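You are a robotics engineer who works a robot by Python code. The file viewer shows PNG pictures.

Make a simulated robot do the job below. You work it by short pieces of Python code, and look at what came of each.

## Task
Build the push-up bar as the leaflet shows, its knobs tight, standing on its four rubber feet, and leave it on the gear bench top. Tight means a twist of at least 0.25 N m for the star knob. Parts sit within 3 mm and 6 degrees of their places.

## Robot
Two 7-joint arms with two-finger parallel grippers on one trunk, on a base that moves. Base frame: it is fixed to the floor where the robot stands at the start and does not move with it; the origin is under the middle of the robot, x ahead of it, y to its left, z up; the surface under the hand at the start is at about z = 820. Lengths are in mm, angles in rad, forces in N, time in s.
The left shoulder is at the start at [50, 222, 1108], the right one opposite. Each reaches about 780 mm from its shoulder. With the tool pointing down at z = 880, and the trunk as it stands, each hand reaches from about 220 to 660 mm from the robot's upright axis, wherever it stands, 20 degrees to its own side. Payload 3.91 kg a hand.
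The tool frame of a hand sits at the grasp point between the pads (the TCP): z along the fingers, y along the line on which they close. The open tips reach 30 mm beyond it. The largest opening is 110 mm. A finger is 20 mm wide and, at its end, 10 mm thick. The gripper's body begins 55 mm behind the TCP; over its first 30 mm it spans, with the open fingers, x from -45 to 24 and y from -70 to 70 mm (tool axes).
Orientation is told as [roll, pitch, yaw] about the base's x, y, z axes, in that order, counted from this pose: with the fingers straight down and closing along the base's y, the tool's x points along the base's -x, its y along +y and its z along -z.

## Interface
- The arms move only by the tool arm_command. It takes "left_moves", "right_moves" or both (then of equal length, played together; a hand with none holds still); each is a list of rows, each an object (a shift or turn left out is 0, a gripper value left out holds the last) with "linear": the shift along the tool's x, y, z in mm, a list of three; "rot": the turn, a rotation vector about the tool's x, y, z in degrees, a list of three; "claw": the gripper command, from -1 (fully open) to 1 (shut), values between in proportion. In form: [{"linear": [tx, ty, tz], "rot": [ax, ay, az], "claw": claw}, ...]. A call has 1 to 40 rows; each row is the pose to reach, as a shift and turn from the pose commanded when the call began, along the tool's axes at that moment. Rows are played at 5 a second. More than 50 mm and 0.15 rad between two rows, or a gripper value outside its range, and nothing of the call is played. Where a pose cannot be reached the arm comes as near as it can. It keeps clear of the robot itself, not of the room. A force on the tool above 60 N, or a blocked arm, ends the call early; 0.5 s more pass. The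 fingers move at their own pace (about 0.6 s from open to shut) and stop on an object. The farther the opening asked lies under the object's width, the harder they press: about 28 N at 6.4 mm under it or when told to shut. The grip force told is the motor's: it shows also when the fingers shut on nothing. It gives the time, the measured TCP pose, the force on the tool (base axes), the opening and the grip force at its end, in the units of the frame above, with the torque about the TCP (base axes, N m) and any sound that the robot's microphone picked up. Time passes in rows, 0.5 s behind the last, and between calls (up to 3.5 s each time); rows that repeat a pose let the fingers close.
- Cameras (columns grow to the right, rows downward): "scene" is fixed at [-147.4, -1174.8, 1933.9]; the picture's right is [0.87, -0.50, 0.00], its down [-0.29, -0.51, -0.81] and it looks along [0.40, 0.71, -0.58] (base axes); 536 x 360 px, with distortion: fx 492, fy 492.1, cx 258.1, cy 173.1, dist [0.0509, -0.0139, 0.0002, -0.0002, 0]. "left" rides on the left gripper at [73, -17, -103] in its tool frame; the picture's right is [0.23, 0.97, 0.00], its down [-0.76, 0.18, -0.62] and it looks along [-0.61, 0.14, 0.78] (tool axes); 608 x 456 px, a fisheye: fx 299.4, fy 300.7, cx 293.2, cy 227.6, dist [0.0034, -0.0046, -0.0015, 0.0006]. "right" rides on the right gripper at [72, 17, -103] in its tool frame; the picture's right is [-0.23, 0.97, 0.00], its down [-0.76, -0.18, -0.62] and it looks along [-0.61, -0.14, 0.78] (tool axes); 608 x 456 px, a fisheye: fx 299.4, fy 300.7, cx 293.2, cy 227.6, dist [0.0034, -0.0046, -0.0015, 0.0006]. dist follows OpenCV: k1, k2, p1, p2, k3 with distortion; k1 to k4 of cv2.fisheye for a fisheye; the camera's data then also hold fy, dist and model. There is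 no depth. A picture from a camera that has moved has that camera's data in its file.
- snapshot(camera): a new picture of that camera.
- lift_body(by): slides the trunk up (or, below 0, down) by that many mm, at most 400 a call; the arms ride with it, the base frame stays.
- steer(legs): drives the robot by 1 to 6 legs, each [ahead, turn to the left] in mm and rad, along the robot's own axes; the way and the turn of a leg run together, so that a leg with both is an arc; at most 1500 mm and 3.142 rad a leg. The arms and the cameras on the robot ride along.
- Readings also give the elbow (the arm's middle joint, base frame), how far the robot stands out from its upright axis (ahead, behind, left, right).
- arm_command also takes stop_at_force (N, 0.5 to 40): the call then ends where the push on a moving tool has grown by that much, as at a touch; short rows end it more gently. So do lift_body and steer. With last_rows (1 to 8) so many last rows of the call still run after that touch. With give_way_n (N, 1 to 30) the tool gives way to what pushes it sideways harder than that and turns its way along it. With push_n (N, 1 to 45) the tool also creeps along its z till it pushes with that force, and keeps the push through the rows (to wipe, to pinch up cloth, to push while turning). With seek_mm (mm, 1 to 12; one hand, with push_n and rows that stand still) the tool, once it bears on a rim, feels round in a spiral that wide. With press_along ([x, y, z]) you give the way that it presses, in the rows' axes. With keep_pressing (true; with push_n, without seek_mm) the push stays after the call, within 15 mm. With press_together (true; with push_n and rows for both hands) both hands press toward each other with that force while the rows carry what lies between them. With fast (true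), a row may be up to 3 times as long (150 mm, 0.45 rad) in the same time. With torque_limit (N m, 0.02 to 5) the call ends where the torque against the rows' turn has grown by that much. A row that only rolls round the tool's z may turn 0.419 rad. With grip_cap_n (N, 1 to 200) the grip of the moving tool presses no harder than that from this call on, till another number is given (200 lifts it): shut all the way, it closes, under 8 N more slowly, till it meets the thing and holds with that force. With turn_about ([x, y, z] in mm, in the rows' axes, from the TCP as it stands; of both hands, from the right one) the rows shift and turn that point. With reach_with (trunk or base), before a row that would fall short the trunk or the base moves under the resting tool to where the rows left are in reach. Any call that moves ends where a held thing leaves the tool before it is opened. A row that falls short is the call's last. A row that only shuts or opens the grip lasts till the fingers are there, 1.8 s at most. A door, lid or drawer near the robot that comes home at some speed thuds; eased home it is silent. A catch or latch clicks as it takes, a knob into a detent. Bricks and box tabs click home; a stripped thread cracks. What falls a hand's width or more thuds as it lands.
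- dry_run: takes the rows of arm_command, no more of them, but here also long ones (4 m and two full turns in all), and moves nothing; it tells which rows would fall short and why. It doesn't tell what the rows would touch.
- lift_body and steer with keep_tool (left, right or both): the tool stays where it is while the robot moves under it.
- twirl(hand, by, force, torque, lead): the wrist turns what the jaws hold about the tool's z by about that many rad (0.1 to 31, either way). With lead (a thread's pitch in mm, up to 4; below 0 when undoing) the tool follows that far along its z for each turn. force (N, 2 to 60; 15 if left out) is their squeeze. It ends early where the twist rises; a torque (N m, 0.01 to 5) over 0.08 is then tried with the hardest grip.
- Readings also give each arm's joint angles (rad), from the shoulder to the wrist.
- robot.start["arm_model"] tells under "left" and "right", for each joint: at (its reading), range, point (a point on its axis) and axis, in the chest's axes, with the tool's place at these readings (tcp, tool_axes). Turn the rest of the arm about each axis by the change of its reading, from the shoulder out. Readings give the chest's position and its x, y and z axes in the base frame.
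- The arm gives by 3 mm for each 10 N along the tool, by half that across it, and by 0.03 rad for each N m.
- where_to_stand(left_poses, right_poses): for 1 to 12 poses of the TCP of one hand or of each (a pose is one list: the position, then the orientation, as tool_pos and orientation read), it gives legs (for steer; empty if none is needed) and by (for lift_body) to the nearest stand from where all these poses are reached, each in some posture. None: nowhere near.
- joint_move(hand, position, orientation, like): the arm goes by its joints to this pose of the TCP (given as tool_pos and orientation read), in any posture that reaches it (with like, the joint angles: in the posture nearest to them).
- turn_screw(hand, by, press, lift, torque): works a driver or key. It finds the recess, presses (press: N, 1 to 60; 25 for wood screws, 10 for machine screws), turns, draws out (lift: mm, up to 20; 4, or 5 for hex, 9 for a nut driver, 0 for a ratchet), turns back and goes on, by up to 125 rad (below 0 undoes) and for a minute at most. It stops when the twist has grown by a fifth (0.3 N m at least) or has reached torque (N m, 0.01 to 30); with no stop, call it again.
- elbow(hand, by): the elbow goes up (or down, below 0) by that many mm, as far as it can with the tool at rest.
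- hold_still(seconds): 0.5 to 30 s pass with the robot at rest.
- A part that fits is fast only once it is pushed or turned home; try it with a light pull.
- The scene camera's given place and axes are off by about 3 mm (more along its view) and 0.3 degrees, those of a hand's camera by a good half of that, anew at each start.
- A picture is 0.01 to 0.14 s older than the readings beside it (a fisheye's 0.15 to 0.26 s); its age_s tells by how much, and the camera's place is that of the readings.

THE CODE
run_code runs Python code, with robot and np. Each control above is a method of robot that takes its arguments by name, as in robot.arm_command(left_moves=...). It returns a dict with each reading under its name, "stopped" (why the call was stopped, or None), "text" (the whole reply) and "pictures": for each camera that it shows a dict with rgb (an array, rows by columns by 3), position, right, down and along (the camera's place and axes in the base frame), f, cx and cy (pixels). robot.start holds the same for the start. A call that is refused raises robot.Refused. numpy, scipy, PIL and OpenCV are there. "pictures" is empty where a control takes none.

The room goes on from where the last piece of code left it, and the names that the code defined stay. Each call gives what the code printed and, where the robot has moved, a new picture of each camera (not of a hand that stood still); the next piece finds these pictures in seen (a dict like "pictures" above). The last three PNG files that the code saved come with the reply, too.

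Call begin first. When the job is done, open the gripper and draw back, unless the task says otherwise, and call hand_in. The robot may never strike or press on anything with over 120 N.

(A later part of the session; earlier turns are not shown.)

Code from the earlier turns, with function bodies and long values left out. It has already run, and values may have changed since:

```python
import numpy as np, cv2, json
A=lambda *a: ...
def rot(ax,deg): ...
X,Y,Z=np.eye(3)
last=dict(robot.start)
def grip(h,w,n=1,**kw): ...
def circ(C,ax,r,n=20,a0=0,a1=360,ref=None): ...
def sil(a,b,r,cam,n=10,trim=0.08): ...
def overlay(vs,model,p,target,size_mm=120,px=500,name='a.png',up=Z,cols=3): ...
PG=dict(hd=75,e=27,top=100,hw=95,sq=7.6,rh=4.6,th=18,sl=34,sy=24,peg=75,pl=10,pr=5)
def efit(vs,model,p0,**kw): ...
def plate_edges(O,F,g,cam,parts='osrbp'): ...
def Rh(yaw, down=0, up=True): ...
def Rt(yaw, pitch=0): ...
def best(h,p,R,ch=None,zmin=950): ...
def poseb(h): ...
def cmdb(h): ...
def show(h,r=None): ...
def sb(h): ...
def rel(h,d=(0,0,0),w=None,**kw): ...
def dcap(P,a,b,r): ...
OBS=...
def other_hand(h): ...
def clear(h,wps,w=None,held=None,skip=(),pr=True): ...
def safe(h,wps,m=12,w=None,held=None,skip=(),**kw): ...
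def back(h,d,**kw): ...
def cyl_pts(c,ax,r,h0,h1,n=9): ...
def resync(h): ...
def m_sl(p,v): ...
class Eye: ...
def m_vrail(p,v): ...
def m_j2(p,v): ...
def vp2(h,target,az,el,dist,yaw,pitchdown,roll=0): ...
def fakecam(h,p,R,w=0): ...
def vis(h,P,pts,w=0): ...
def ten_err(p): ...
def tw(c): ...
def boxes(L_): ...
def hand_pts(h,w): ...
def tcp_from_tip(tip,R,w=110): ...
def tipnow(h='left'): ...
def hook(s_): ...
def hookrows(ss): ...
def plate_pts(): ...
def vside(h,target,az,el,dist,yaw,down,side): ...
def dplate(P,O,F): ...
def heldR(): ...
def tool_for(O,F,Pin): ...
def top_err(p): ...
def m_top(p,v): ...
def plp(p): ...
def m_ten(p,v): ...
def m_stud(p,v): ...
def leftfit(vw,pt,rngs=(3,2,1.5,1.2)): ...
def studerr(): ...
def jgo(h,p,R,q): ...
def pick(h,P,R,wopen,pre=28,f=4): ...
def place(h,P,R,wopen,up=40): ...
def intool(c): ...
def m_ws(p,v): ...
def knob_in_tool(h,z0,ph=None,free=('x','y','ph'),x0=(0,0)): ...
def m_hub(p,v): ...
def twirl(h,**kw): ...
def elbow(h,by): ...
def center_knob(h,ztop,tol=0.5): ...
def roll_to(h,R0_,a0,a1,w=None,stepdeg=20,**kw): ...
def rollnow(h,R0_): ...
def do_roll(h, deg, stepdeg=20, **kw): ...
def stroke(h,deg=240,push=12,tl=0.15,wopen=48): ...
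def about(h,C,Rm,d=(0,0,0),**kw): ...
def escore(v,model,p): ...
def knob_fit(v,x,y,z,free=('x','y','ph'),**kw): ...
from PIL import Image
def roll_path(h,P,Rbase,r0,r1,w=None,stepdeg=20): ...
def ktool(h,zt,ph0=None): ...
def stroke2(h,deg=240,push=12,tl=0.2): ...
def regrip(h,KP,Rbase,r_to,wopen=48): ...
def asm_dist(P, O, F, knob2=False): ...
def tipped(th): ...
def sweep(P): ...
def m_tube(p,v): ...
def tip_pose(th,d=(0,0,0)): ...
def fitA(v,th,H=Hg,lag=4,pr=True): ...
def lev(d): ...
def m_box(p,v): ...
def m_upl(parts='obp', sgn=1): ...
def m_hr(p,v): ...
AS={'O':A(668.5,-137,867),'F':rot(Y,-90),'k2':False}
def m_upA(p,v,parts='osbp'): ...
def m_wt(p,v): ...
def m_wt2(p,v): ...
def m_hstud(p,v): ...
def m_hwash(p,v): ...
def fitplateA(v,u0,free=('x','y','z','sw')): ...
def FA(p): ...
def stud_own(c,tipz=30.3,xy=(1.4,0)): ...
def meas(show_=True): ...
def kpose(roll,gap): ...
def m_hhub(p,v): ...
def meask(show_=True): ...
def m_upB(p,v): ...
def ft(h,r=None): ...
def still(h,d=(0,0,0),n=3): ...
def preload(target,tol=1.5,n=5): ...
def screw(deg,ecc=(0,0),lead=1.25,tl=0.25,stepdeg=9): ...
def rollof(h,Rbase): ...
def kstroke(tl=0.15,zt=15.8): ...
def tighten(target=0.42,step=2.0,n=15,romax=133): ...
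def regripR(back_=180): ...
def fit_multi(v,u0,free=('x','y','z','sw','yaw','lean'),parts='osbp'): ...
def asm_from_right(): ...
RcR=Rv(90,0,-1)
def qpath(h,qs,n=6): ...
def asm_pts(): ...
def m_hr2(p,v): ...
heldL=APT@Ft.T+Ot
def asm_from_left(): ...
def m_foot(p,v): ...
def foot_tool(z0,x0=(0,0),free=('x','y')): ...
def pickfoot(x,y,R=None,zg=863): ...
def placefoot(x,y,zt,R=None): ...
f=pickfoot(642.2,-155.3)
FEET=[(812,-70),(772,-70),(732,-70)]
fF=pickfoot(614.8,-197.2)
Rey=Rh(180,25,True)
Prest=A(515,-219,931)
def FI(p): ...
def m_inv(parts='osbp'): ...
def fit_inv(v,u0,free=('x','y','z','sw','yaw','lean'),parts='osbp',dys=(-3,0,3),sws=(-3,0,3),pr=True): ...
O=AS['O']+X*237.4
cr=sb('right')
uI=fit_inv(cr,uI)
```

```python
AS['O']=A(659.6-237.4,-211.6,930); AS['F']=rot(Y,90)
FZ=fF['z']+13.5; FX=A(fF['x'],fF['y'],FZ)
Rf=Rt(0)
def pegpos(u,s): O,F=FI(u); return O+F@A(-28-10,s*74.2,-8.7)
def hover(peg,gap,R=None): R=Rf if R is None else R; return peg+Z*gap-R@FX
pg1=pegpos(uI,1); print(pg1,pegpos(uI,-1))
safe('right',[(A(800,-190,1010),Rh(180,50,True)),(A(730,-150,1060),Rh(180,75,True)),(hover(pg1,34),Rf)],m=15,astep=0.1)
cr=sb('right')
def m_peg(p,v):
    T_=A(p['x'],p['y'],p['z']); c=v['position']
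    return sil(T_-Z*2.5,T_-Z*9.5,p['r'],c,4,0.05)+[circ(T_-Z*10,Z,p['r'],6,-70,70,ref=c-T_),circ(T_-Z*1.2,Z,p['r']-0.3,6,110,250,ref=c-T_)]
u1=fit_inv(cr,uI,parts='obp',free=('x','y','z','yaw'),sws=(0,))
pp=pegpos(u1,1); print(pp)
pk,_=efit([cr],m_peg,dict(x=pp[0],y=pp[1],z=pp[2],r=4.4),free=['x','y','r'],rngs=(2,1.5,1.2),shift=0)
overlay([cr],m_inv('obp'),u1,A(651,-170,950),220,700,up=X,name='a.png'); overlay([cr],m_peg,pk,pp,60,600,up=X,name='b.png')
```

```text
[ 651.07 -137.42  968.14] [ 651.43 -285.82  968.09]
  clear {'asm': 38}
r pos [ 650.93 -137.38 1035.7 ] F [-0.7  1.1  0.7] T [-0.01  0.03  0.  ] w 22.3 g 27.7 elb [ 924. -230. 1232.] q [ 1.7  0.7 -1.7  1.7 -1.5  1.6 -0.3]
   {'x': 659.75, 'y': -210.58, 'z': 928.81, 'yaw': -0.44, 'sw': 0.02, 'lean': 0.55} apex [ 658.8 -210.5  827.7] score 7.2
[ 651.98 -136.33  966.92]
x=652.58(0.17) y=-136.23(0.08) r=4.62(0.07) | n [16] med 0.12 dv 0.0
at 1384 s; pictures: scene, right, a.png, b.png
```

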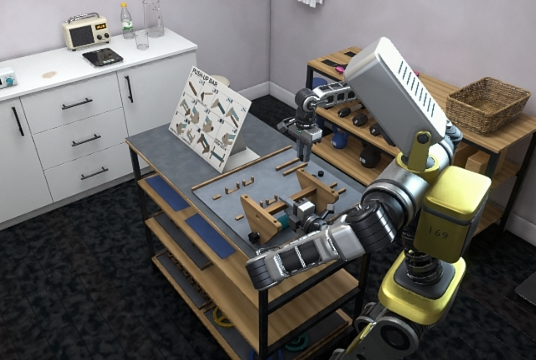

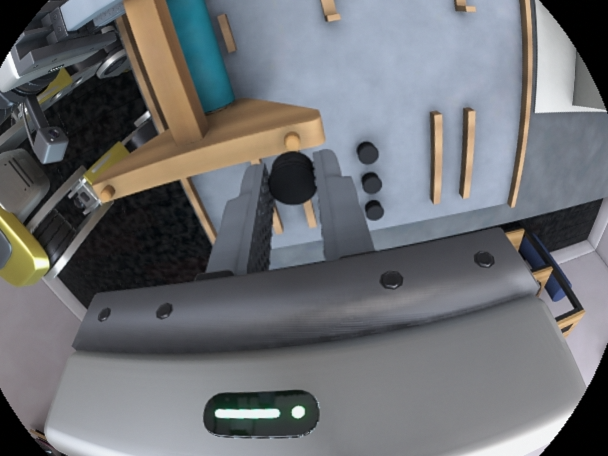

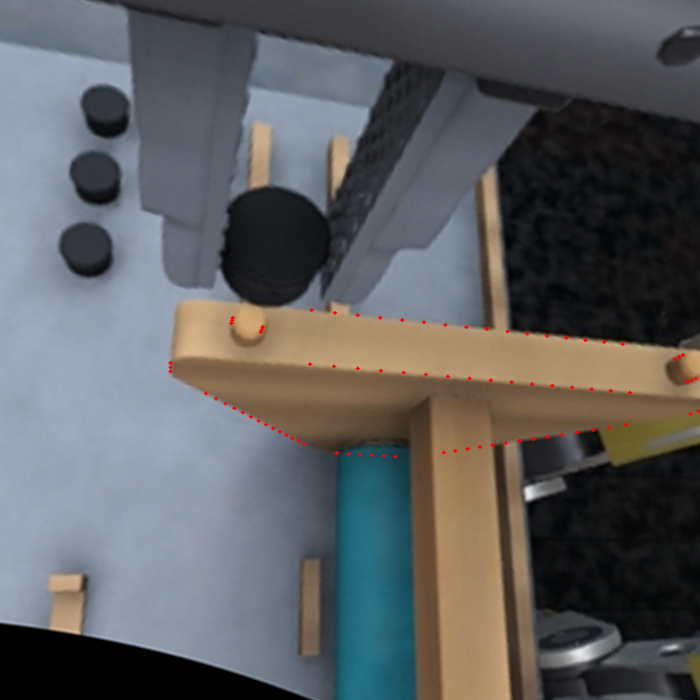

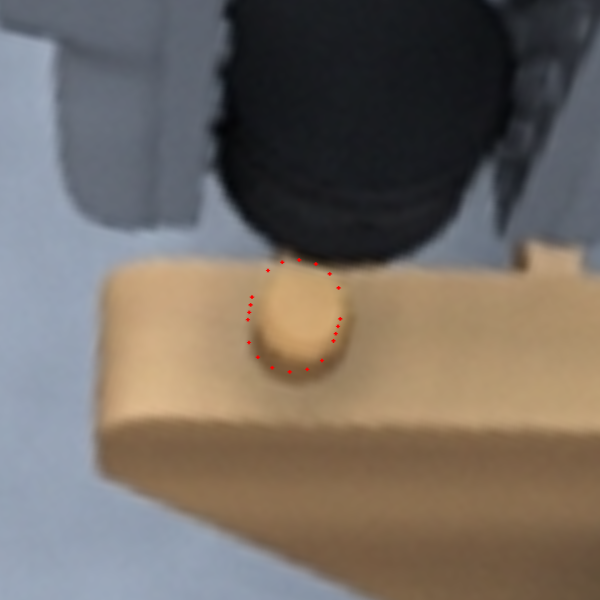

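```python
def foot_err(u,s,pr=True,parts='obp'):
    c=sb('right'); u_,_=efit([c],m_inv(parts),dict(u),free=['x','y','z','yaw'],rngs=(3,2,1.5),shift=0,verbose=False)
    pp=pegpos(u_,s); Pt,Rtl=c['T']; e=pp-(Pt+Rtl@FX)
    if pr: print('  peg',pp,'err',e,'yaw %.2f'%u_['yaw'],'sc %.1f'%escore(c,m_inv(parts),u_))
    return e,u_,c
def approach(u,s,gap=3.0):
    e,u_,c=foot_err(u,s)
    rel('right',(e[0]*0.8,e[1]*0.8,e[2]+10),step=5,stop_at_force=3,quiet=True)
    e,u_,c=foot_err(u,s)
    rel('right',(e[0]*0.7,e[1]*0.7,e[2]+gap+1),step=1.5,stop_at_force=3,quiet=True)
    for it in range(4):
        e,u_,c=foot_err(u,s)
        if abs(e[0])<0.55 and abs(e[1])<0.55: break
        rel('right',(e[0]*0.6,e[1]*0.6,0),quiet=True)
    return e,u_,c
e,u_,c=approach(u1,1)
overlay([c],m_inv('obp'),u_,A(651,-150,960),120,700,up=X,name='a.png')
```

```text
peg [ 651.96 -136.28  966.91] err [ -0.     0.73 -35.01] yaw -0.42 sc 7.3
  peg [ 650.48 -139.11  968.64] err [-1.08 -2.56 -8.3 ] yaw 0.28 sc 6.4
  peg [ 651.57 -137.13  967.94] err [ 1.38  1.87 -4.33] yaw -0.39 sc 6.5
  peg [ 651.87 -136.62  968.34] err [ 1.01  0.01 -4.82] yaw -0.41 sc 6.7
  peg [ 651.86 -136.66  968.3 ] err [ 1.01 -0.03 -4.92] yaw -0.40 sc 6.6
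  peg [ 651.85 -136.6   968.45] err [ 1.    0.03 -4.76] yaw -0.40 sc 6.7
at 1392 s; pictures: scene, right, a.png
```

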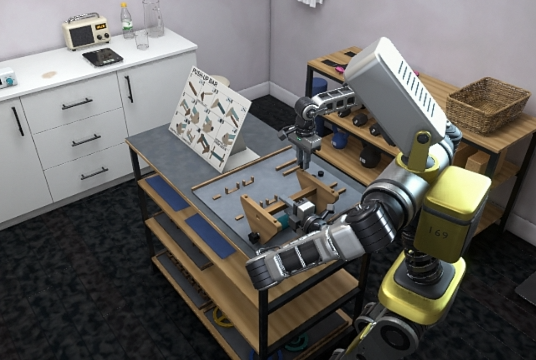

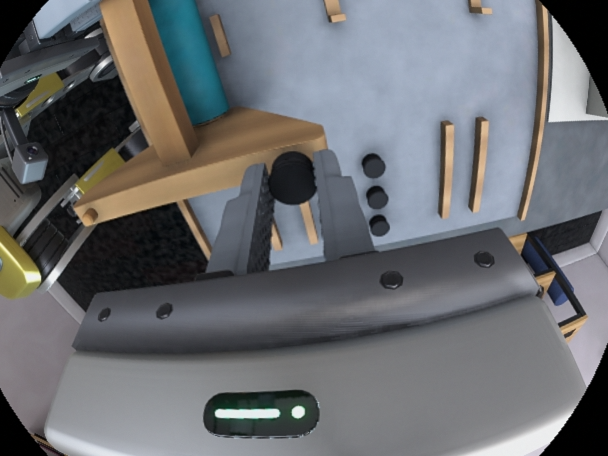

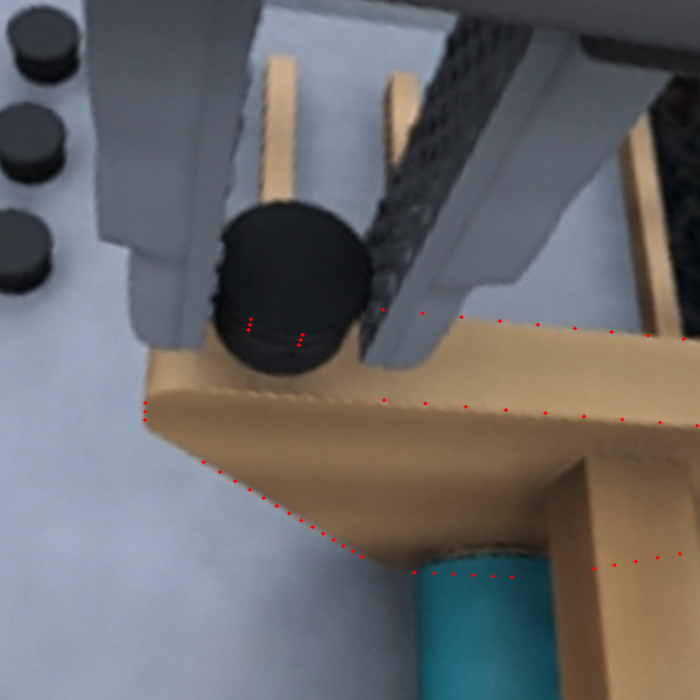

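```python
u1=u_
rel('right',(-0.5,0,-2.5),step=1,quiet=True,stop_at_force=3)
e,u_,c=foot_err(u1,1,parts='ob')
for i in range(12):
    still('right',(float(np.clip(e[0]*0.3,-0.4,0.4)) if i<2 else 0,float(np.clip(e[1]*0.3,-0.4,0.4)) if i<2 else 0,-1.0),n=3)
    e,u_,c=foot_err(u1,1,pr=False,parts='ob'); F,T_=ft('right')
    print('z %.1f'%poseb('right')[0][2],'err',e.round(1),'R',F.round(1),T_,'L',ft('left')[0].round(1),ft('left')[1])
    if F[2]>6: break
```

```text
peg [ 651.64 -136.6   968.39] err [-0.22 -0.26 -2.67] yaw -0.39 sc 7.2
z 1004.2 err [-0.2  0.2 -1.8] R [0.6 0.5 0. ] [-0.02 -0.03 -0.01] L [-0.1  0.2  8.1] [-0.01  0.08 -0.04]
z 1002.1 err [-1.   0.2 -0.5] R [-0.3  0.   1. ] [0. 0. 0.] L [-0.8  0.   9.4] [0.01 0.1  0.  ]
z 1001.1 err [-1.1  0.7  0.7] R [-0.5  0.3 -0.6] [-0.03  0.   -0.02] L [-1.3 -0.5  8.8] [ 0.02  0.09 -0.04]
z 999.7 err [-0.1  0.7  1.5] R [-0.6  0.5  0.2] [ 0.01 -0.01  0.01] L [-1.2  0.2  8.6] [0.04 0.05 0.01]
z 999.2 err [-0.1  1.2  2.5] R [0.6 0.1 0.8] [0.02 0.01 0.02] L [-1.   0.3  8.8] [ 0.02  0.05 -0.03]
z 997.7 err [-0.6  0.6  4.5] R [ 1.  -0.3 -0.6] [ 0.02 -0.04  0.  ] L [-0.8 -0.4  9.2] [-0.02  0.05 -0.02]
z 996.2 err [-0.2  1.   4.9] R [-0.2  0.1 -0.3] [-0.   -0.03 -0.01] L [-0.1  0.4  7.7] [0.01 0.06 0.  ]
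z 996.2 err [-0.2  1.   4.8] R [-0.4 -0.3 -0.2] [ 0.02 -0.02 -0.03] L [-0.9 -0.9  8.8] [-0.02  0.09 -0.03]
z 995.4 err [0.3 1.2 6.7] R [-0.6 -0.3  0.2] [ 0.05 -0.01 -0.01] L [ 0.1 -0.1  9. ] [-0.    0.07 -0.01]
z 993.6 err [-0.2  0.8  8.7] R [-0.3  0.4  0.4] [0.03 0.05 0.  ] L [-0.1  0.2  9. ] [-0.    0.12 -0.01]
  >> heard: snap
z 993.5 err [-0.   0.8  8.9] R [-0.8  0.7  0.9] [0.12 0.08 0.01] L [ 0.4 -0.5  8.5] [ 0.02  0.09 -0.01]
z 993.3 err [-0.2  0.7  9.2] R [ 1.4 -0.5  3.3] [ 0.08 -0.    0.04] L [-1.4  0.9  8.4] [0.01 0.05 0.01]
at 1408 s; pictures: scene, right
```

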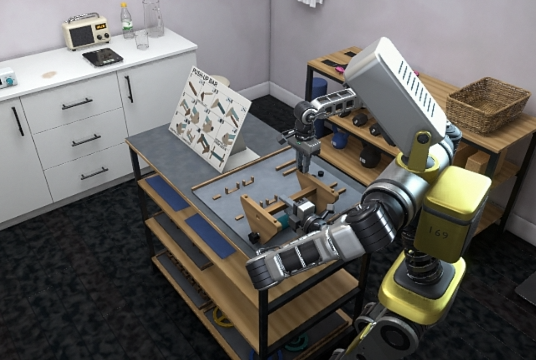

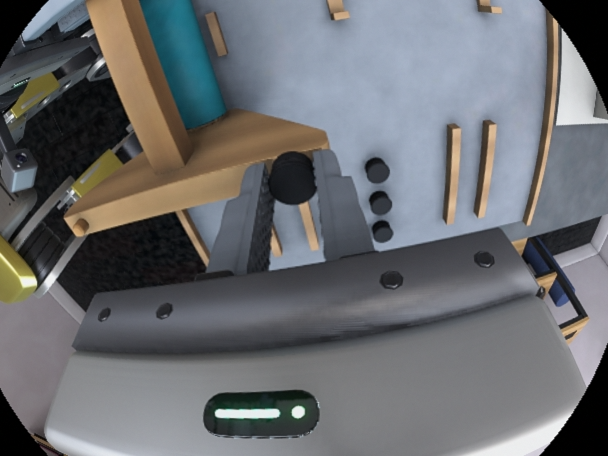

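```python
def report(u,s):
    e,u_,c=foot_err(u,s,pr=False,parts='ob'); F,T_=ft('right')
    print('z %.1f'%poseb('right')[0][2],'err',e.round(1),'R',F.round(1),T_,'L',ft('left')[0].round(1),ft('left')[1],'w',last['right_grip_width']); return e,F
for i in range(4):
    still('right',(0,0,-0.7),n=3); e,F=report(u1,1)
    if F[2]>7: break
for i in range(9):
    still('right',(0,0,0.9),n=3); e,F=report(u1,1)
    if F[2]<-4: break
```

```text
z 993.3 err [-0.1  0.8  9.1] R [0.6 0.1 4.5] [ 0.04  0.03 -0.02] L [-0.6  0.3  8.2] [0.   0.1  0.01] w 22.3
z 993.3 err [-0.1  0.8  9.1] R [0.5 0.5 6.8] [0.07 0.01 0.02] L [-1.2  0.9  7.9] [-0.04  0.07  0.03] w 22.3
z 992.8 err [-0.2  0.7  9.5] R [-1.2  0.3  4.8] [-0.04  0.07  0.01] L [-0.7  0.7  8.3] [-0.03  0.08  0.06] w 22.3
z 992.9 err [-0.   0.8  9.4] R [1.2 0.8 5.6] [0.03 0.03 0.  ] L [-0.9  0.1  8.1] [-0.    0.06 -0.01] w 22.3
z 992.8 err [-0.   0.8  9.4] R [-0.4  0.3  5.1] [ 0.    0.02 -0.02] L [-0.   0.6  8. ] [-0.02  0.1   0.09] w 22.3
z 992.8 err [-0.3  0.7  9.4] R [-0.5  1.4  4. ] [ 0.06  0.02 -0.02] L [-0.7 -0.4  8.8] [ 0.01  0.11 -0.04] w 22.3
z 992.8 err [-0.2  0.7  9.3] R [ 0.2 -0.   3.4] [0.08 0.01 0.02] L [ 0.2 -0.5  8.2] [-0.    0.04 -0.03] w 22.3
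z 992.8 err [-0.2  0.7  9.3] R [-0.2  0.9  1.4] [ 0.07  0.03 -0.02] L [-1.2 -0.1  8. ] [-0.    0.05 -0.01] w 22.3
z 992.9 err [-0.3  0.7  9.1] R [ 0.5  0.4 -2.1] [0.15 0.01 0.01] L [-0.6 -1.6  8. ] [-0.01  0.06 -0.02] w 22.3
z 992.9 err [-0.2  0.8  9.1] R [ 1.7 -0.9 -3.9] [ 0.22 -0.08  0.04] L [-0.7 -0.4  8.6] [0.01 0.1  0.05] w 22.3
z 994.6 err [0.  0.9 8.2] R [ 0.   0.  -7.5] [0.27 0.   0.03] L [ 0.8 -1.5  8.9] [0.05 0.07 0.06] w 22.3
at 1421 s; pictures: scene
```

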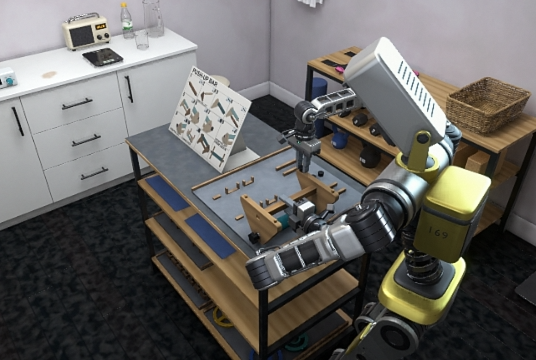

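```python
def push_to(lo,hi,n=12):
    for i in range(n):
        F=ft('right')[0][2]
        if lo<=F<=hi: break
        still('right',(0,0,float(np.clip((F-(lo+hi)/2)*0.25,-1.2,1.2))),n=3)
push_to(4,8); report(u1,1); push_to(-0.5,2.5); report(u1,1)
grip('right',27,quiet=True); grip('right',38,quiet=True); rel('right',(0,0,50),step=6,stop_at_force=4)
cr=sb('right'); overlay([cr],None,None,A(651,-137,962),90,600,up=Z,name='a.png'); show('left')
```

```text
z 993.6 err [-1.4 -0.9  9.5] R [-1.5  1.1  4.8] [0.07 0.02 0.02] L [1.1 1.5 7.7] [-0.01  0.1   0.08] w 22.3
z 993.6 err [-1.3 -0.7  9.4] R [-2.1  1.6  1.4] [0.08 0.03 0.01] L [0.5 0.7 8.2] [-0.03  0.09  0.1 ] w 22.3
r pos [ 653.48 -137.91 1043.9 ] F [-0.6  0.1 -0.3] T [-0.02  0.01  0.01] w 38.1 g 0.1 elb [ 928. -227. 1231.] q [ 1.7  0.7 -1.7  1.7 -1.5  1.6 -0.3]
l pos [ 515.1  -218.87  930.8 ] F [-0.6 -0.4  8.8] T [-0.02  0.05  0.1 ] w 21.3 g 28.3 elb [ 246. -458. 1011.] q [ 0.9  0.4 -1.9  1.9  2.3  1.4  0.2]
at 1431 s; pictures: scene, right, a.png
```

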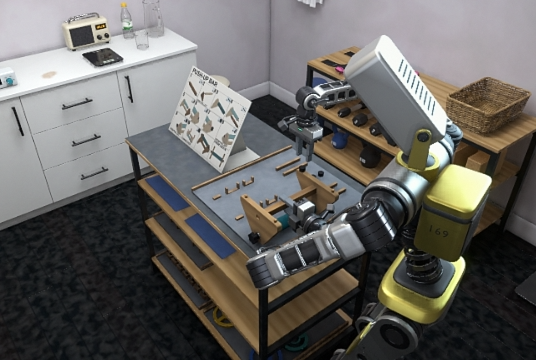

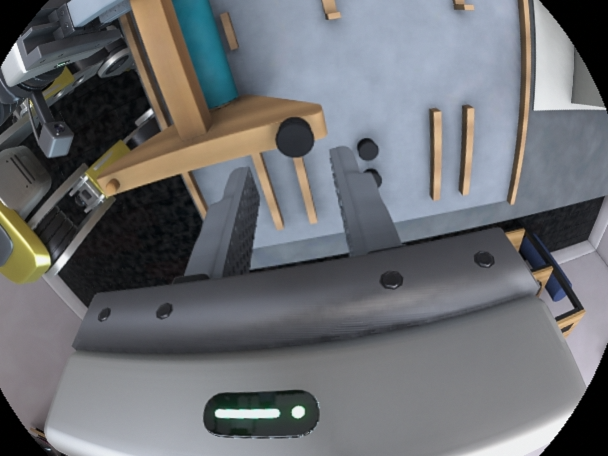

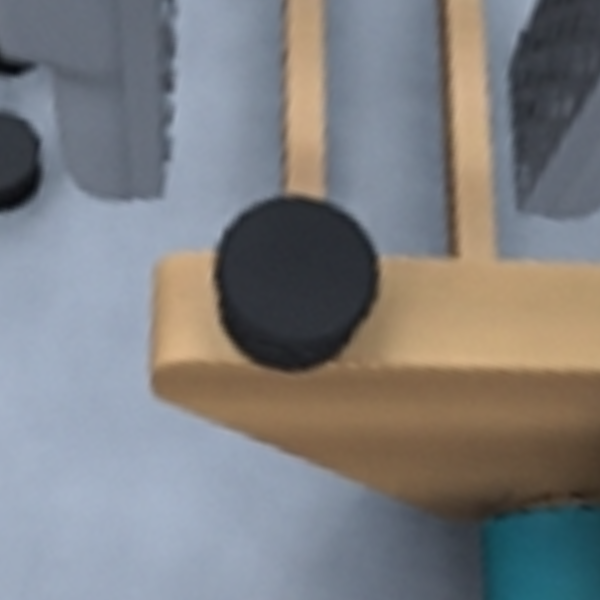

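```python
def fetch(x,y):
    global FX
    p,R=cmdb('right')
    safe('right',[(A(p[0],p[1],max(p[2],1050)),Rt(0)),(A(x+10,y,1050),Rt(0))],m=15,quiet=True)
    f=pickfoot(x,y); assert 20<last['right_grip_width']<25
    FEET.remove((x,y)); FX=A(f['x'],f['y'],f['z']+13.5)
    safe('right',[(A(x+10,y,1055),Rt(0))],m=10,quiet=True)
fetch(732,-70)
pg2=pegpos(u1,-1)
safe('right',[(hover(pg2,50),Rf),(hover(pg2,34),Rf)],m=15)
cr=sb('right')
u2=fit_inv(cr,u1,parts='ob',free=('x','y','z','yaw'),sws=(0,),dys=(-2,0,2)); pp=pegpos(u2,-1); print(pp)
overlay([cr],m_inv('obp'),u2,A(651,-250,950),220,700,up=X,name='a.png'); overlay([cr],m_peg,dict(x=pp[0],y=pp[1],z=pp[2],r=4.5),pp,60,500,up=X,name='b.png')
```

```text
clear {'asm': 51}
  clear {'bench': 27, 'railsL': 52, 'restsR': 47, 'asm': 43}
  foot in tool 1.07 0.38 42.41
  foot in tool -0.82 -1.09 20.31
r pos [730.64 -68.68 862.9 ] F [0.2 1.  0.2] T [-0.02  0.    0.03] w 22.2 g 28.1 elb [ 946. -233. 1151.] q [ 1.4  0.8 -1.8  1.4 -1.7  1.2 -0.6]
  foot in tool -1.39 -0.23 21.07
  foot in tool -1.42 -0.33 21.07
  clear {'bench': 61, 'feet': 53, 'asm': 43}
  clear {'asm': 38, 'other': 50}
r pos [ 649.3 -285.  1038.2] F [0.2 0.2 1.3] T [-0.02 -0.04  0.02] w 22.2 g 27.8 elb [ 933. -233. 1237.] q [ 1.8  0.7 -1.6  2.3 -1.4  1.5  0.3]
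   {'x': 660.35, 'y': -210.47, 'z': 928.8, 'yaw': 0.18, 'sw': 0.02, 'lean': 0.55} apex [ 659.4 -210.4  827.7] score 8.3
[ 652.26 -284.71  966.86]
at 1447 s; pictures: scene, right, a.png, b.png
```

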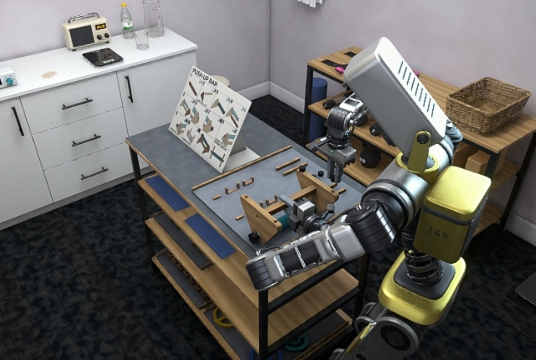

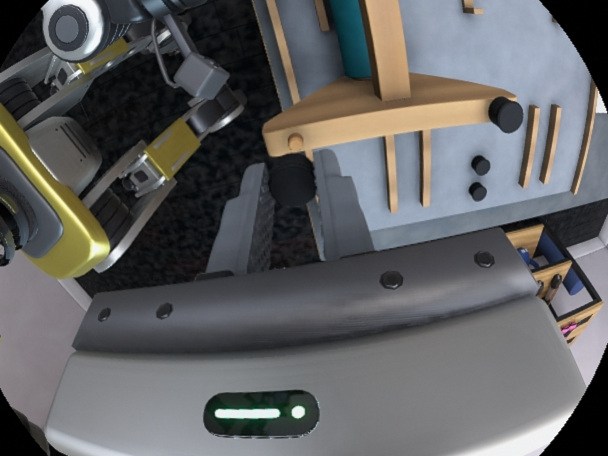

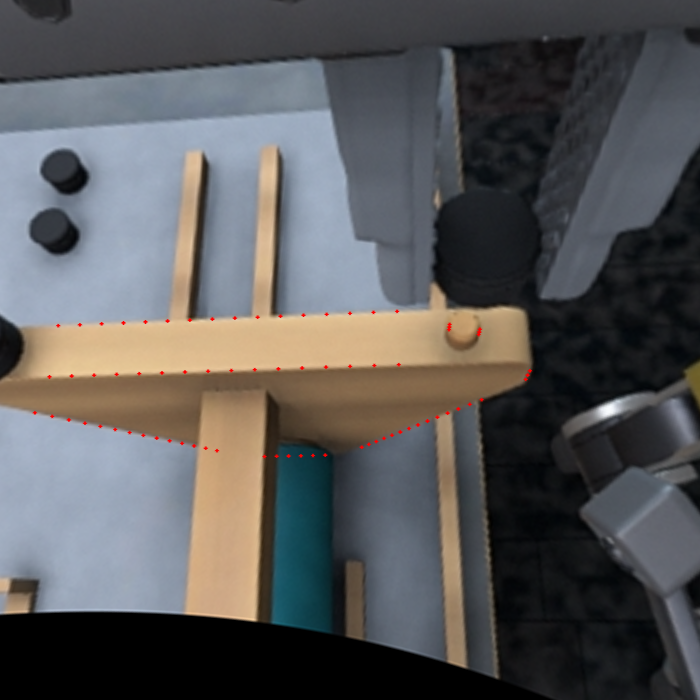

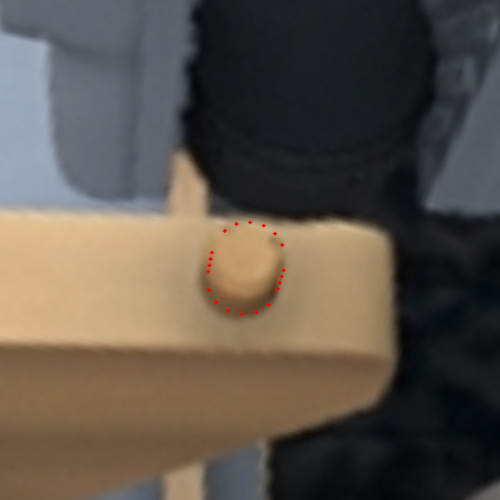

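```python
def press_on(u,s):
    e,u_,c=foot_err(u,s,parts='ob')
    rel('right',(e[0]*0.8,e[1]*0.8,e[2]+12),step=5,stop_at_force=3,quiet=True)
    e,u_,c=foot_err(u,s,parts='ob'); snap=False
    # glide down with small corrections
    for i in range(32):
        dz=-2.0 if e[2]<-6 else -1.0
        if -2.5<e[2]<0 and max(abs(e[0]),abs(e[1]))>1.2: dz=0
        g_=0.45 if e[2]<1 else 0.2
        r=still('right',(float(np.clip(e[0]*g_,-1,1)),float(np.clip(e[1]*g_,-1,1)),dz),n=3)
        snap|='snap' in r['text']
        e,F=report(u,s)
        if F[2]>5.5 or abs(F[0])>6 or abs(F[1])>6: break
    return snap,e,F
snap,e,F=press_on(u2,-1); print(snap)
```

```text
peg [ 652.19 -284.75  966.98] err [  0.96   0.53 -36.71] yaw 0.19 sc 8.0
  peg [ 652.11 -284.16  967.71] err [  0.41  -0.68 -10.55] yaw 0.11 sc 7.6
z 1010.3 err [ 0.2 -0.4 -8.3] R [ 0.5 -0.1 -0.5] [ 0.04 -0.02 -0.04] L [0.3 0.6 7.2] [-0.01  0.08  0.05] w 22.2
z 1007.9 err [ 0.2 -0.1 -6.5] R [ 0.4 -0.3 -0.8] [-0.02  0.01  0.  ] L [0.  0.3 9.2] [0.02 0.12 0.05] w 22.2
z 1006.2 err [ 1.  -0.3 -4.8] R [ 0.   0.2 -0.5] [-0.01 -0.01  0.02] L [0.2 0.3 8.8] [0.   0.1  0.02] w 22.2
z 1004.3 err [-0.  -0.5 -3. ] R [ 0.1  0.2 -0.6] [-0.02  0.01  0.01] L [ 0.1 -0.3  8.4] [-0.03  0.16  0.04] w 22.2
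z 1001.8 err [-0.1 -0.2 -1.3] R [-0.8  1.6  0.1] [-0.01  0.    0.  ] L [0.7 0.  7.4] [-0.01  0.08  0.07] w 22.2
z 1002.4 err [-0.2  0.2 -0.4] R [ 0.5 -0.6  0.2] [ 0.02  0.04 -0.02] L [-0.6  0.5  8.2] [-0.01  0.09  0.01] w 22.2
z 1001.6 err [-0.2 -0.7  0.3] R [ 0.3 -0.9  0.2] [-0.01 -0.01  0.01] L [-0.2  1.3  7.7] [0.01 0.08 0.07] w 22.2
z 999.6 err [-0.3 -0.4  1.5] R [-0.2  0.2  0.3] [-0.01  0.    0.  ] L [-0.6 -0.   8.2] [-0.01  0.07  0.05] w 22.2
z 999.7 err [-0.3 -0.3  1.5] R [-0.  -1.1  0.5] [ 0.01 -0.   -0.02] L [0.3 0.8 8.1] [-0.01  0.05  0.04] w 22.2
z 998.1 err [ 0.1 -0.2  3. ] R [ 0.2  0.8 -0.3] [0.02 0.02 0.02] L [-0.6  0.7  8.1] [-0.    0.04  0.06] w 22.2
z 996.9 err [-0.1  0.   3.8] R [-0.3  0.9  0.5] [ 0.01 -0.02 -0.03] L [0.  0.2 8.3] [-0.01  0.11  0.02] w 22.2
z 996.5 err [-0.3  0.1  4.8] R [-0.7  1.  -0.5] [ 0.    0.02 -0.01] L [ 0.1 -0.7  8.6] [0.   0.08 0.05] w 22.2
z 995.1 err [-0.  -0.2  5.6] R [ 0.7 -0.1  1. ] [ 0.02 -0.04  0.01] L [-0.5 -0.3  8.2] [0.02 0.05 0.02] w 22.2
z 995.8 err [-0.1 -0.1  6.3] R [0.4 1.5 1.1] [-0.01  0.   -0.02] L [-0.6 -0.3  8.4] [-0.02  0.07 -0.01] w 22.2
z 993.4 err [ 0.2 -0.3  8. ] R [ 2.2 -0.8  0.3] [-0.01 -0.05 -0.03] L [-0.5 -0.9  7.9] [ 0.03  0.11 -0.01] w 22.2
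  >> heard: snap
z 993.2 err [-0.2 -0.3  9.1] R [ 2.6 -1.1  1.7] [-0.12 -0.08 -0.01] L [-0.2  0.7  7.8] [-0.01  0.08 -0.04] w 22.2
z 993.0 err [-0.9  1.7  9.5] R [ 3.1 -1.6  3.8] [-0.09 -0.06  0.02] L [-1.1  0.6  7.8] [-0.    0.06 -0.03] w 22.2
z 993.0 err [-0.9  1.6  9.5] R [ 2.9 -2.1  4.7] [-0.08 -0.06 -0.03] L [-1.3  0.6  8.5] [ 0.02  0.04 -0.05] w 22.2
z 991.9 err [-0.9  1.8  9.6] R [ 3.9 -0.7  4.5] [-0.13 -0.06 -0.06] L [-1.9 -0.3  7.3] [ 0.02  0.02 -0.09] w 22.2
z 991.8 err [-1.   1.9  9.7] R [ 3.3 -2.7 10.2] [-0.09 -0.06 -0.01] L [-0.9  0.   7.3] [ 0.05  0.06 -0.1 ] w 22.2
True
at 1474 s; pictures: scene, right
```

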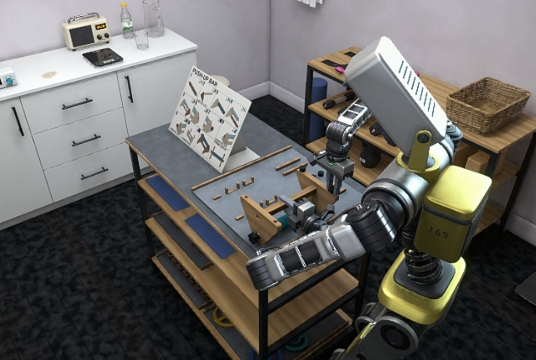

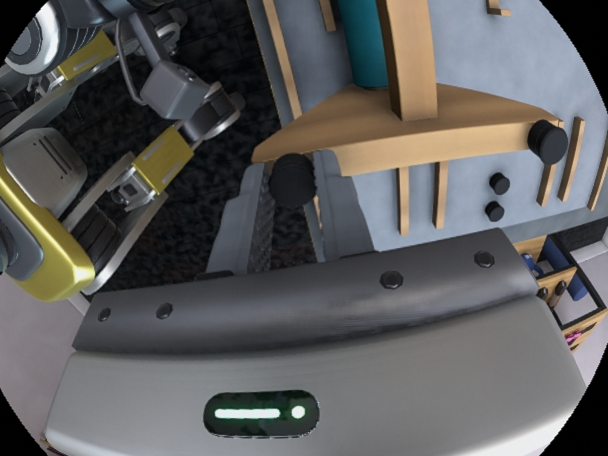

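```python
def finish_foot(u,s):
    F=ft('right')[0]; still('right',(F[0]*0.15,F[1]*0.15,0))
    push_to(-5,-2.5); e,F=report(u,s); ok_=F[2]<-2 and e[2]>7.5
    push_to(3,6); report(u,s); push_to(-0.5,2.5)
    grip('right',27,quiet=True); grip('right',38,quiet=True); rel('right',(0,0,55),step=6,stop_at_force=4); print('held the pull:',ok_); return ok_
finish_foot(u2,-1)
cA=sb('right'); 
fetch(772,-70)
uL=dict(u2); uL['x']-=237.4; uL['lean']=0
pg3=pegpos(uL,1); print(pg3, best('right',hover(pg3,0),Rf))
safe('right',[(A(600,-120,1060),Rf),(hover(pg3,50),Rf),(hover(pg3,34),Rf)],m=15)
cr=sb('right')
u3=fit_inv(cr,uL,parts='ob',free=('x','y','z','yaw'),sws=(0,),dys=(-2,0,2)); pp=pegpos(u3,1); print(pp)
overlay([cr],m_inv('obp'),u3,A(414,-170,950),220,700,up=X,name='a.png'); overlay([cr],m_peg,dict(x=pp[0],y=pp[1],z=pp[2],r=4.5),pp,60,500,up=X,name='b.png')
```

```text
Traceback (most recent call last):
  File "code204", line 3, in foot_err
    c=sb('right'); u_,_=efit([c],m_inv(parts),dict(u),free=['x','y','z','yaw'],rngs=(3,2,1.5),shift=0,verbose=False)
  File "code33", line 4, in sb
    def sb(h): return inb(see(h))
                          ~~~^^^
  File "code18", line 20, in see
    c=shot(h,t); c['w']=last[h+'_grip_width']; return cal(c)
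  File "code13", line 8, in shot
    upd(robot.hold_still(seconds=t)); c=dict(snap(h)); c['h']=h; c['tp']=pose(h); c['q']=Q(h); c['cmd']=(cmd[h][0].copy(),cmd[h][1].copy()); return c
                                             ~~~~^^^
TypeError: 'bool' object is not callable
at 1479 s; pictures: scene
```

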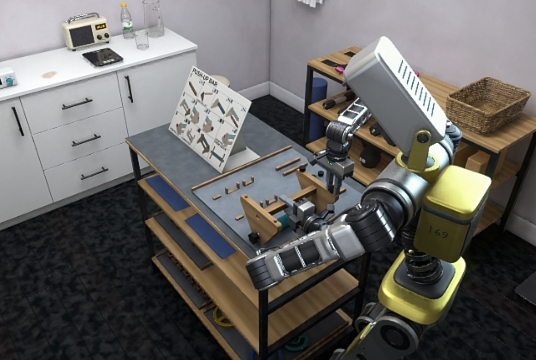

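```python
import linecache
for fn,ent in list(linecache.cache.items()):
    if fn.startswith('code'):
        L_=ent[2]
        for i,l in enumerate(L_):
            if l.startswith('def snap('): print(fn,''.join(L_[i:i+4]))
def snap(h): return robot.snapshot(camera=h)['pictures'][h]
e,F=report(u2,-1)
```

```text
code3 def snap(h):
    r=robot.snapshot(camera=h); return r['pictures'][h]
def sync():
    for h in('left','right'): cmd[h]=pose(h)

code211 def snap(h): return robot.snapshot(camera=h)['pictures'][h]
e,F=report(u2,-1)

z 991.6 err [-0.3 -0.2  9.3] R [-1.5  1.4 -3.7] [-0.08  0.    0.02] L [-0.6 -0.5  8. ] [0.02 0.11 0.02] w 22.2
at 1479 s; pictures: scene
```

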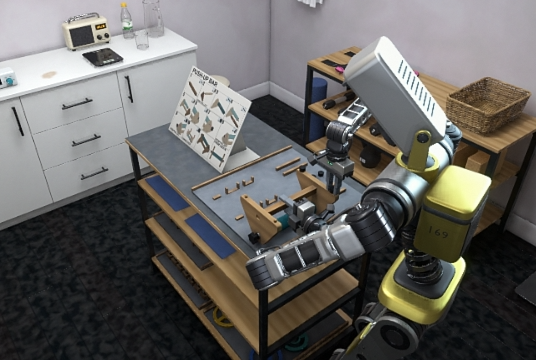

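```python
push_to(3,6); report(u2,-1); push_to(-0.5,2.5)
grip('right',27,quiet=True); grip('right',38,quiet=True); rel('right',(0,0,55),step=6,stop_at_force=4)
cA=sb('right')
fetch(772,-70)
uL=dict(u2); uL['x']-=237.4; uL['lean']=0
pg3=pegpos(uL,1); print(pg3, best('right',hover(pg3,0),Rf))
safe('right',[(A(600,-120,1060),Rf),(hover(pg3,50),Rf),(hover(pg3,34),Rf)],m=15)
cr=sb('right')
u3=fit_inv(cr,uL,parts='ob',free=('x','y','z','yaw'),sws=(0,),dys=(-2,0,2)); pp=pegpos(u3,1); print(pp)
overlay([cr],m_inv('obp'),u3,A(414,-170,950),220,700,up=X,name='a.png'); overlay([cr],m_peg,dict(x=pp[0],y=pp[1],z=pp[2],r=4.5),pp,60,500,up=X,name='b.png')
```

```text
z 991.9 err [-0.3 -0.2  9.3] R [ 0.4 -1.7  4.8] [-0.04 -0.02  0.01] L [-0.2  0.2  8.6] [ 0.02  0.08 -0.02] w 22.2
r pos [ 651.13 -287.25 1045.3 ] F [ 0.1  0.6 -0.1] T [-0.02  0.01 -0.04] w 38.3 g 0.0 elb [ 934. -235. 1240.] q [ 1.8  0.7 -1.6  2.3 -1.4  1.5  0.2]
  clear {'asm': 51, 'other': 62}
  clear {'bench': 27, 'railsL': 52, 'restsR': 47, 'asm': 45}
  foot in tool 1.28 0.24 43.05
  foot in tool 1.41 0.15 43.24
  foot in tool -0.74 0.11 42.53
  foot in tool -1.93 0.06 20.05
  foot in tool -0.67 0.17 20.54
r pos [769.9  -70.75 862.4 ] F [-0.4 -0.5 -0.5] T [ 0.    0.01 -0.01] w 22.3 g 27.8 elb [ 970. -249. 1154.] q [ 1.4  0.9 -1.8  1.5 -1.6  1.2 -0.7]
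  foot in tool -1.31 -0.40 20.78
  foot in tool -1.37 -0.42 20.78
  clear {'bench': 61, 'feet': 53, 'asm': 45}
[ 414.02 -136.31  966.83] [m0.24 q1 1.6 q5 -1.6 q6 1.6 q7 -0.3 ez1193] [m0.22 q1 1.4 q5 1.3 q6 -1.7 q7 2.8 ez1161]
  clear {'asm': 37}
r pos [ 414.06 -137.37 1035.7 ] F [ 0.5  0.7 -0.2] T [-0.02  0.01  0.03] w 22.3 g 28.2 elb [ 681. -250. 1221.] q [ 1.7 -0.2 -1.6  0.8 -1.4  1.6 -0.3]
   {'x': 421.45, 'y': -210.75, 'z': 931.97, 'yaw': -0.01, 'sw': 0.02, 'lean': 0.0} apex [ 421.4 -210.7  830.9] score 8.1
[ 412.76 -136.56  969.99]
at 1508 s; pictures: scene, right, a.png, b.png
```

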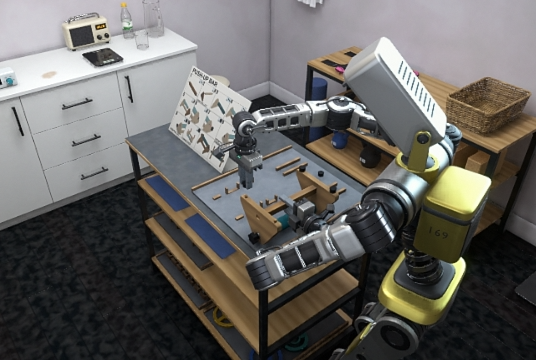

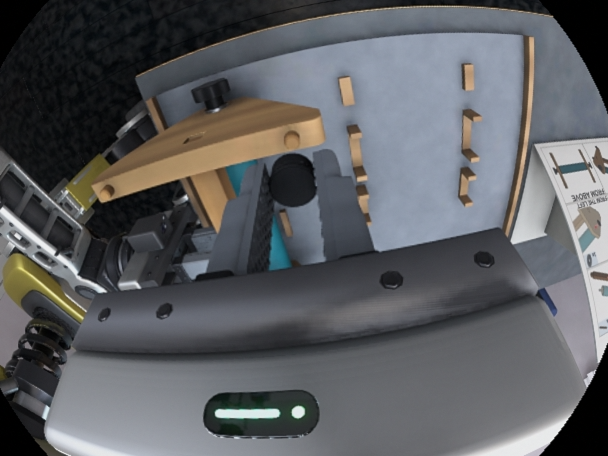

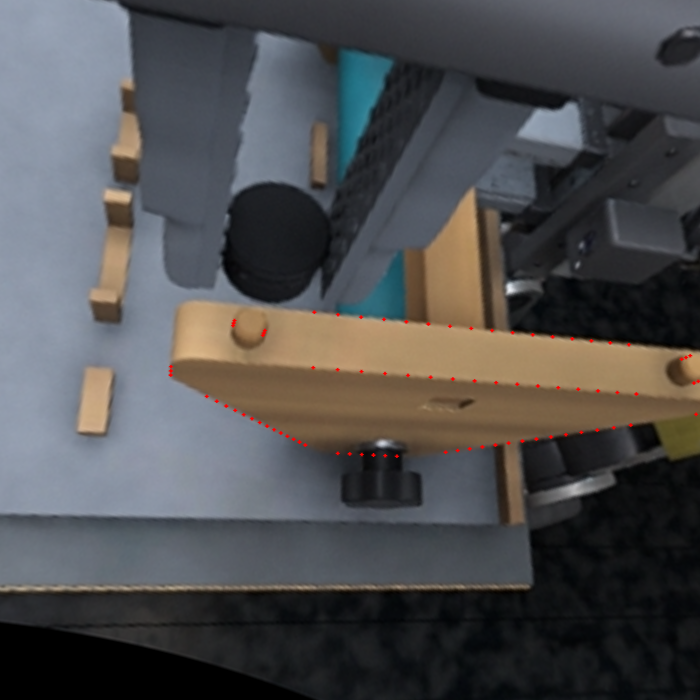

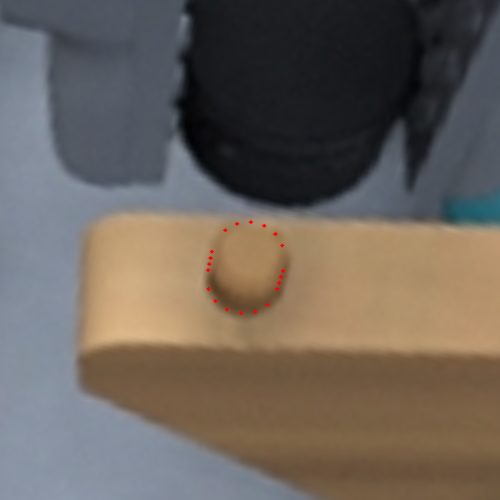

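```python
ua=fit_inv(cr,u3,parts='ob',free=('x','y','z','yaw','lean'),sws=(0,),dys=(0,)); print(pegpos(ua,1))
ub=dict(u3); ub['z']=929.5; ub['x']+=1; ub=fit_inv(cr,ub,parts='ob',free=('x','y','yaw','lean'),sws=(0,),dys=(0,)); print(pegpos(ub,1))
def press_on(u,s):
    e,u_,c=foot_err(u,s,parts='ob')
    rel('right',(e[0]*0.8,e[1]*0.8,e[2]+12),step=5,stop_at_force=3,quiet=True)
    e,u_,c=foot_err(u,s,parts='ob'); heard=False
    for i in range(32):
        dz=-2.0 if e[2]<-6 else -1.0
        if -2.5<e[2]<0 and max(abs(e[0]),abs(e[1]))>1.2: dz=0
        g_=0.45 if e[2]<1 else (0.2 if e[2]<6 else 0)
        r=still('right',(float(np.clip(e[0]*g_,-1,1)),float(np.clip(e[1]*g_,-1,1)),dz),n=3)
        heard|='snap' in r['text']
        e,F=report(u,s)
        if F[2]>4.5 or abs(F[0])>6 or abs(F[1])>6: break
    return heard,e,F
u3=ub
hd,e,F=press_on(u3,1); print(hd)
```

```text
{'x': 421.02, 'y': -210.74, 'z': 933.34, 'yaw': 0.08, 'sw': 0.02, 'lean': -0.24} apex [ 421.5 -210.7  832.2] score 8.1
[ 412.06 -136.57  971.33]
   {'x': 422.18, 'y': -210.71, 'z': 929.5, 'yaw': -0.24, 'sw': 0.02, 'lean': 0.17} apex [ 421.9 -210.7  828.4] score 7.9
[ 413.9  -136.49  967.55]
  peg [ 413.14 -136.67  969.23] err [ -2.86   0.03 -32.38] yaw -0.04 sc 8.4
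  peg [ 413.1  -137.03  968.18] err [  0.88  -0.   -12.11] yaw -0.01 sc 7.5
z 1012.3 err [ 1.1 -0.3 -9.5] R [-0.3  0.4  0.7] [-0.03  0.03 -0.02] L [ 0.1 -0.3  8.3] [0.   0.09 0.04] w 22.3
z 1010.7 err [-0.7 -0.1 -7.5] R [-0.1  0.  -0.5] [-0.01  0.02 -0.01] L [-1.   0.4  8. ] [-0.04  0.1   0.02] w 22.3
z 1006.3 err [ 0.1 -1.2 -4.7] R [ 0.3 -0.  -0.9] [ 0.05 -0.01  0.01] L [-0.3 -0.4  8.1] [-0.02  0.09 -0.02] w 22.3
z 1005.9 err [-0.3 -0.8 -3.5] R [-0.3  0.5  0. ] [-0.02 -0.03  0.02] L [-0.4 -0.6  7.5] [0.   0.09 0.  ] w 22.3
z 1004.7 err [ 0.4 -0.7 -2.3] R [-0.8 -0.5  0.2] [ 0.01 -0.04 -0.03] L [-0.8 -0.4  7.1] [-0.    0.13  0.05] w 22.3
z 1004.1 err [ 0.3 -0.1 -2. ] R [-0.7 -1.   0.6] [ 0.01 -0.    0.  ] L [-0.3 -0.6  8.1] [-0.03  0.14  0.04] w 22.3
z 1003.2 err [ 0.7  1.1 -1.1] R [0.4 0.2 0.5] [-0.01 -0.02 -0.05] L [-0.7  0.4  8.2] [0.02 0.09 0.03] w 22.3
z 1002.4 err [-0.4  0.4 -0. ] R [ 0.5 -0.4 -0.4] [0.03 0.02 0.01] L [-0.1 -0.4  8.4] [0.02 0.12 0.03] w 22.3
z 1003.6 err [-0.3 -0.6  0.7] R [0.1 0.6 0.8] [ 0.02 -0.03 -0.02] L [0.3 0.1 8.4] [-0.03  0.06  0.08] w 22.3
z 1000.6 err [-0.4 -0.3  1.4] R [-0.6  0.4  0.9] [ 0.04 -0.01 -0.02] L [-0.3  0.4  8.6] [-0.04  0.11  0.01] w 22.3
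z 1000.2 err [-0.5 -0.   2.1] R [-0.3  0.4 -0.3] [-0.01 -0.02 -0.01] L [-0.6 -0.2  8.9] [-0.01  0.11  0.01] w 22.3
z 999.3 err [ 0.1 -0.2  2.7] R [ 1.1 -0.   2.8] [ 0.02 -0.02 -0.01] L [-0.2  0.4  7.5] [-0.01  0.09  0.07] w 22.3
z 999.0 err [0.1 0.1 2.9] R [0.9 0.2 2.3] [ 0.02 -0.03  0.02] L [ 0.6 -0.6  7.3] [-0.01  0.06  0.03] w 22.3
z 998.8 err [0.2 0.1 2.9] R [ 1.6 -0.3  3.7] [-0.01 -0.05  0.  ] L [-1.7  0.7  8.7] [0.02 0.09 0.01] w 22.3
z 1000.1 err [0.1 0.2 3.2] R [ 3.1 -0.   5.8] [-0.01 -0.14 -0.01] L [-1.6  0.2  8.4] [-0.02  0.05 -0.01] w 22.3
False
at 1529 s; pictures: scene, right
```

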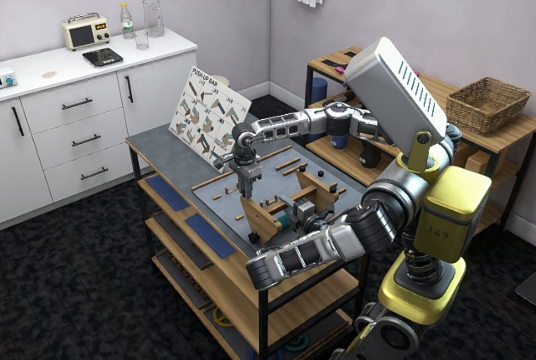

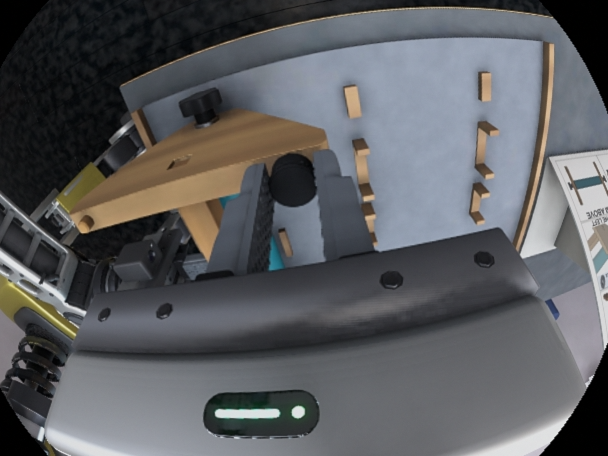

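```python
still('right',(0.9,0,1.5)); e,F=report(u3,1)
hd=False
for i in range(16):
    lat=np.clip(F[:2]*0.25,-0.7,0.7)*(np.abs(F[:2])>1.3)
    r=still('right',(lat[0],lat[1],-1.0 if F[2]<4 else 0.4)); hd|='snap' in r['text']
    e,F=report(u3,1)
    if (hd and F[2]>4) or F[2]>10: break
print(hd)
```

```text
z 999.9 err [-0.1  0.2  3.5] R [ 2.5 -1.1  1.8] [-0.05 -0.09  0.04] L [-0.5 -0.2  8.2] [-0.01  0.09  0.05] w 22.3
z 995.6 err [-0.6  0.1  6.3] R [ 0.1 -0.6 -0.4] [-0.06  0.03  0.01] L [-0.2  0.6  7.6] [-0.01  0.13  0.05] w 22.3
z 995.8 err [-1.   0.3  7.1] R [0.3 0.1 0.1] [-0.02 -0.04  0.01] L [-1.5 -1.2  8.1] [0.02 0.08 0.  ] w 22.3
z 994.0 err [-0.7  0.2  8.3] R [ 0.6 -1.1  0. ] [-0.02 -0.02  0.01] L [-0.5  0.1  8.7] [-0.03  0.05  0.04] w 22.3
z 994.0 err [-0.6  0.2  8.3] R [-0.4 -0.9 -0.3] [-0.02  0.    0.  ] L [ 0.5 -0.8  9.2] [-0.02  0.11  0.04] w 22.3
z 993.4 err [-1.   0.4  9.3] R [-0.4 -0.2 -0.5] [ 0.    0.01 -0.03] L [-0.2  0.   8.6] [-0.03  0.09  0.06] w 22.3
z 993.0 err [-1.   0.9 10. ] R [0.4 0.7 0.4] [ 0.02  0.02 -0.02] L [-0.6  0.9  8.1] [-0.01  0.09  0.02] w 22.3
  >> heard: snap
z 993.0 err [-0.7  0.5  9.8] R [0.  0.  2.8] [0.16 0.01 0.02] L [-0.4  0.1  7.8] [0.   0.08 0.02] w 22.3
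z 993.1 err [-0.7  0.5 10. ] R [0.1 1.  5.3] [ 0.09  0.01 -0.01] L [-0.1  0.8  8.5] [ 0.    0.09 -0.01] w 22.3
True
at 1540 s; pictures: scene, right
```

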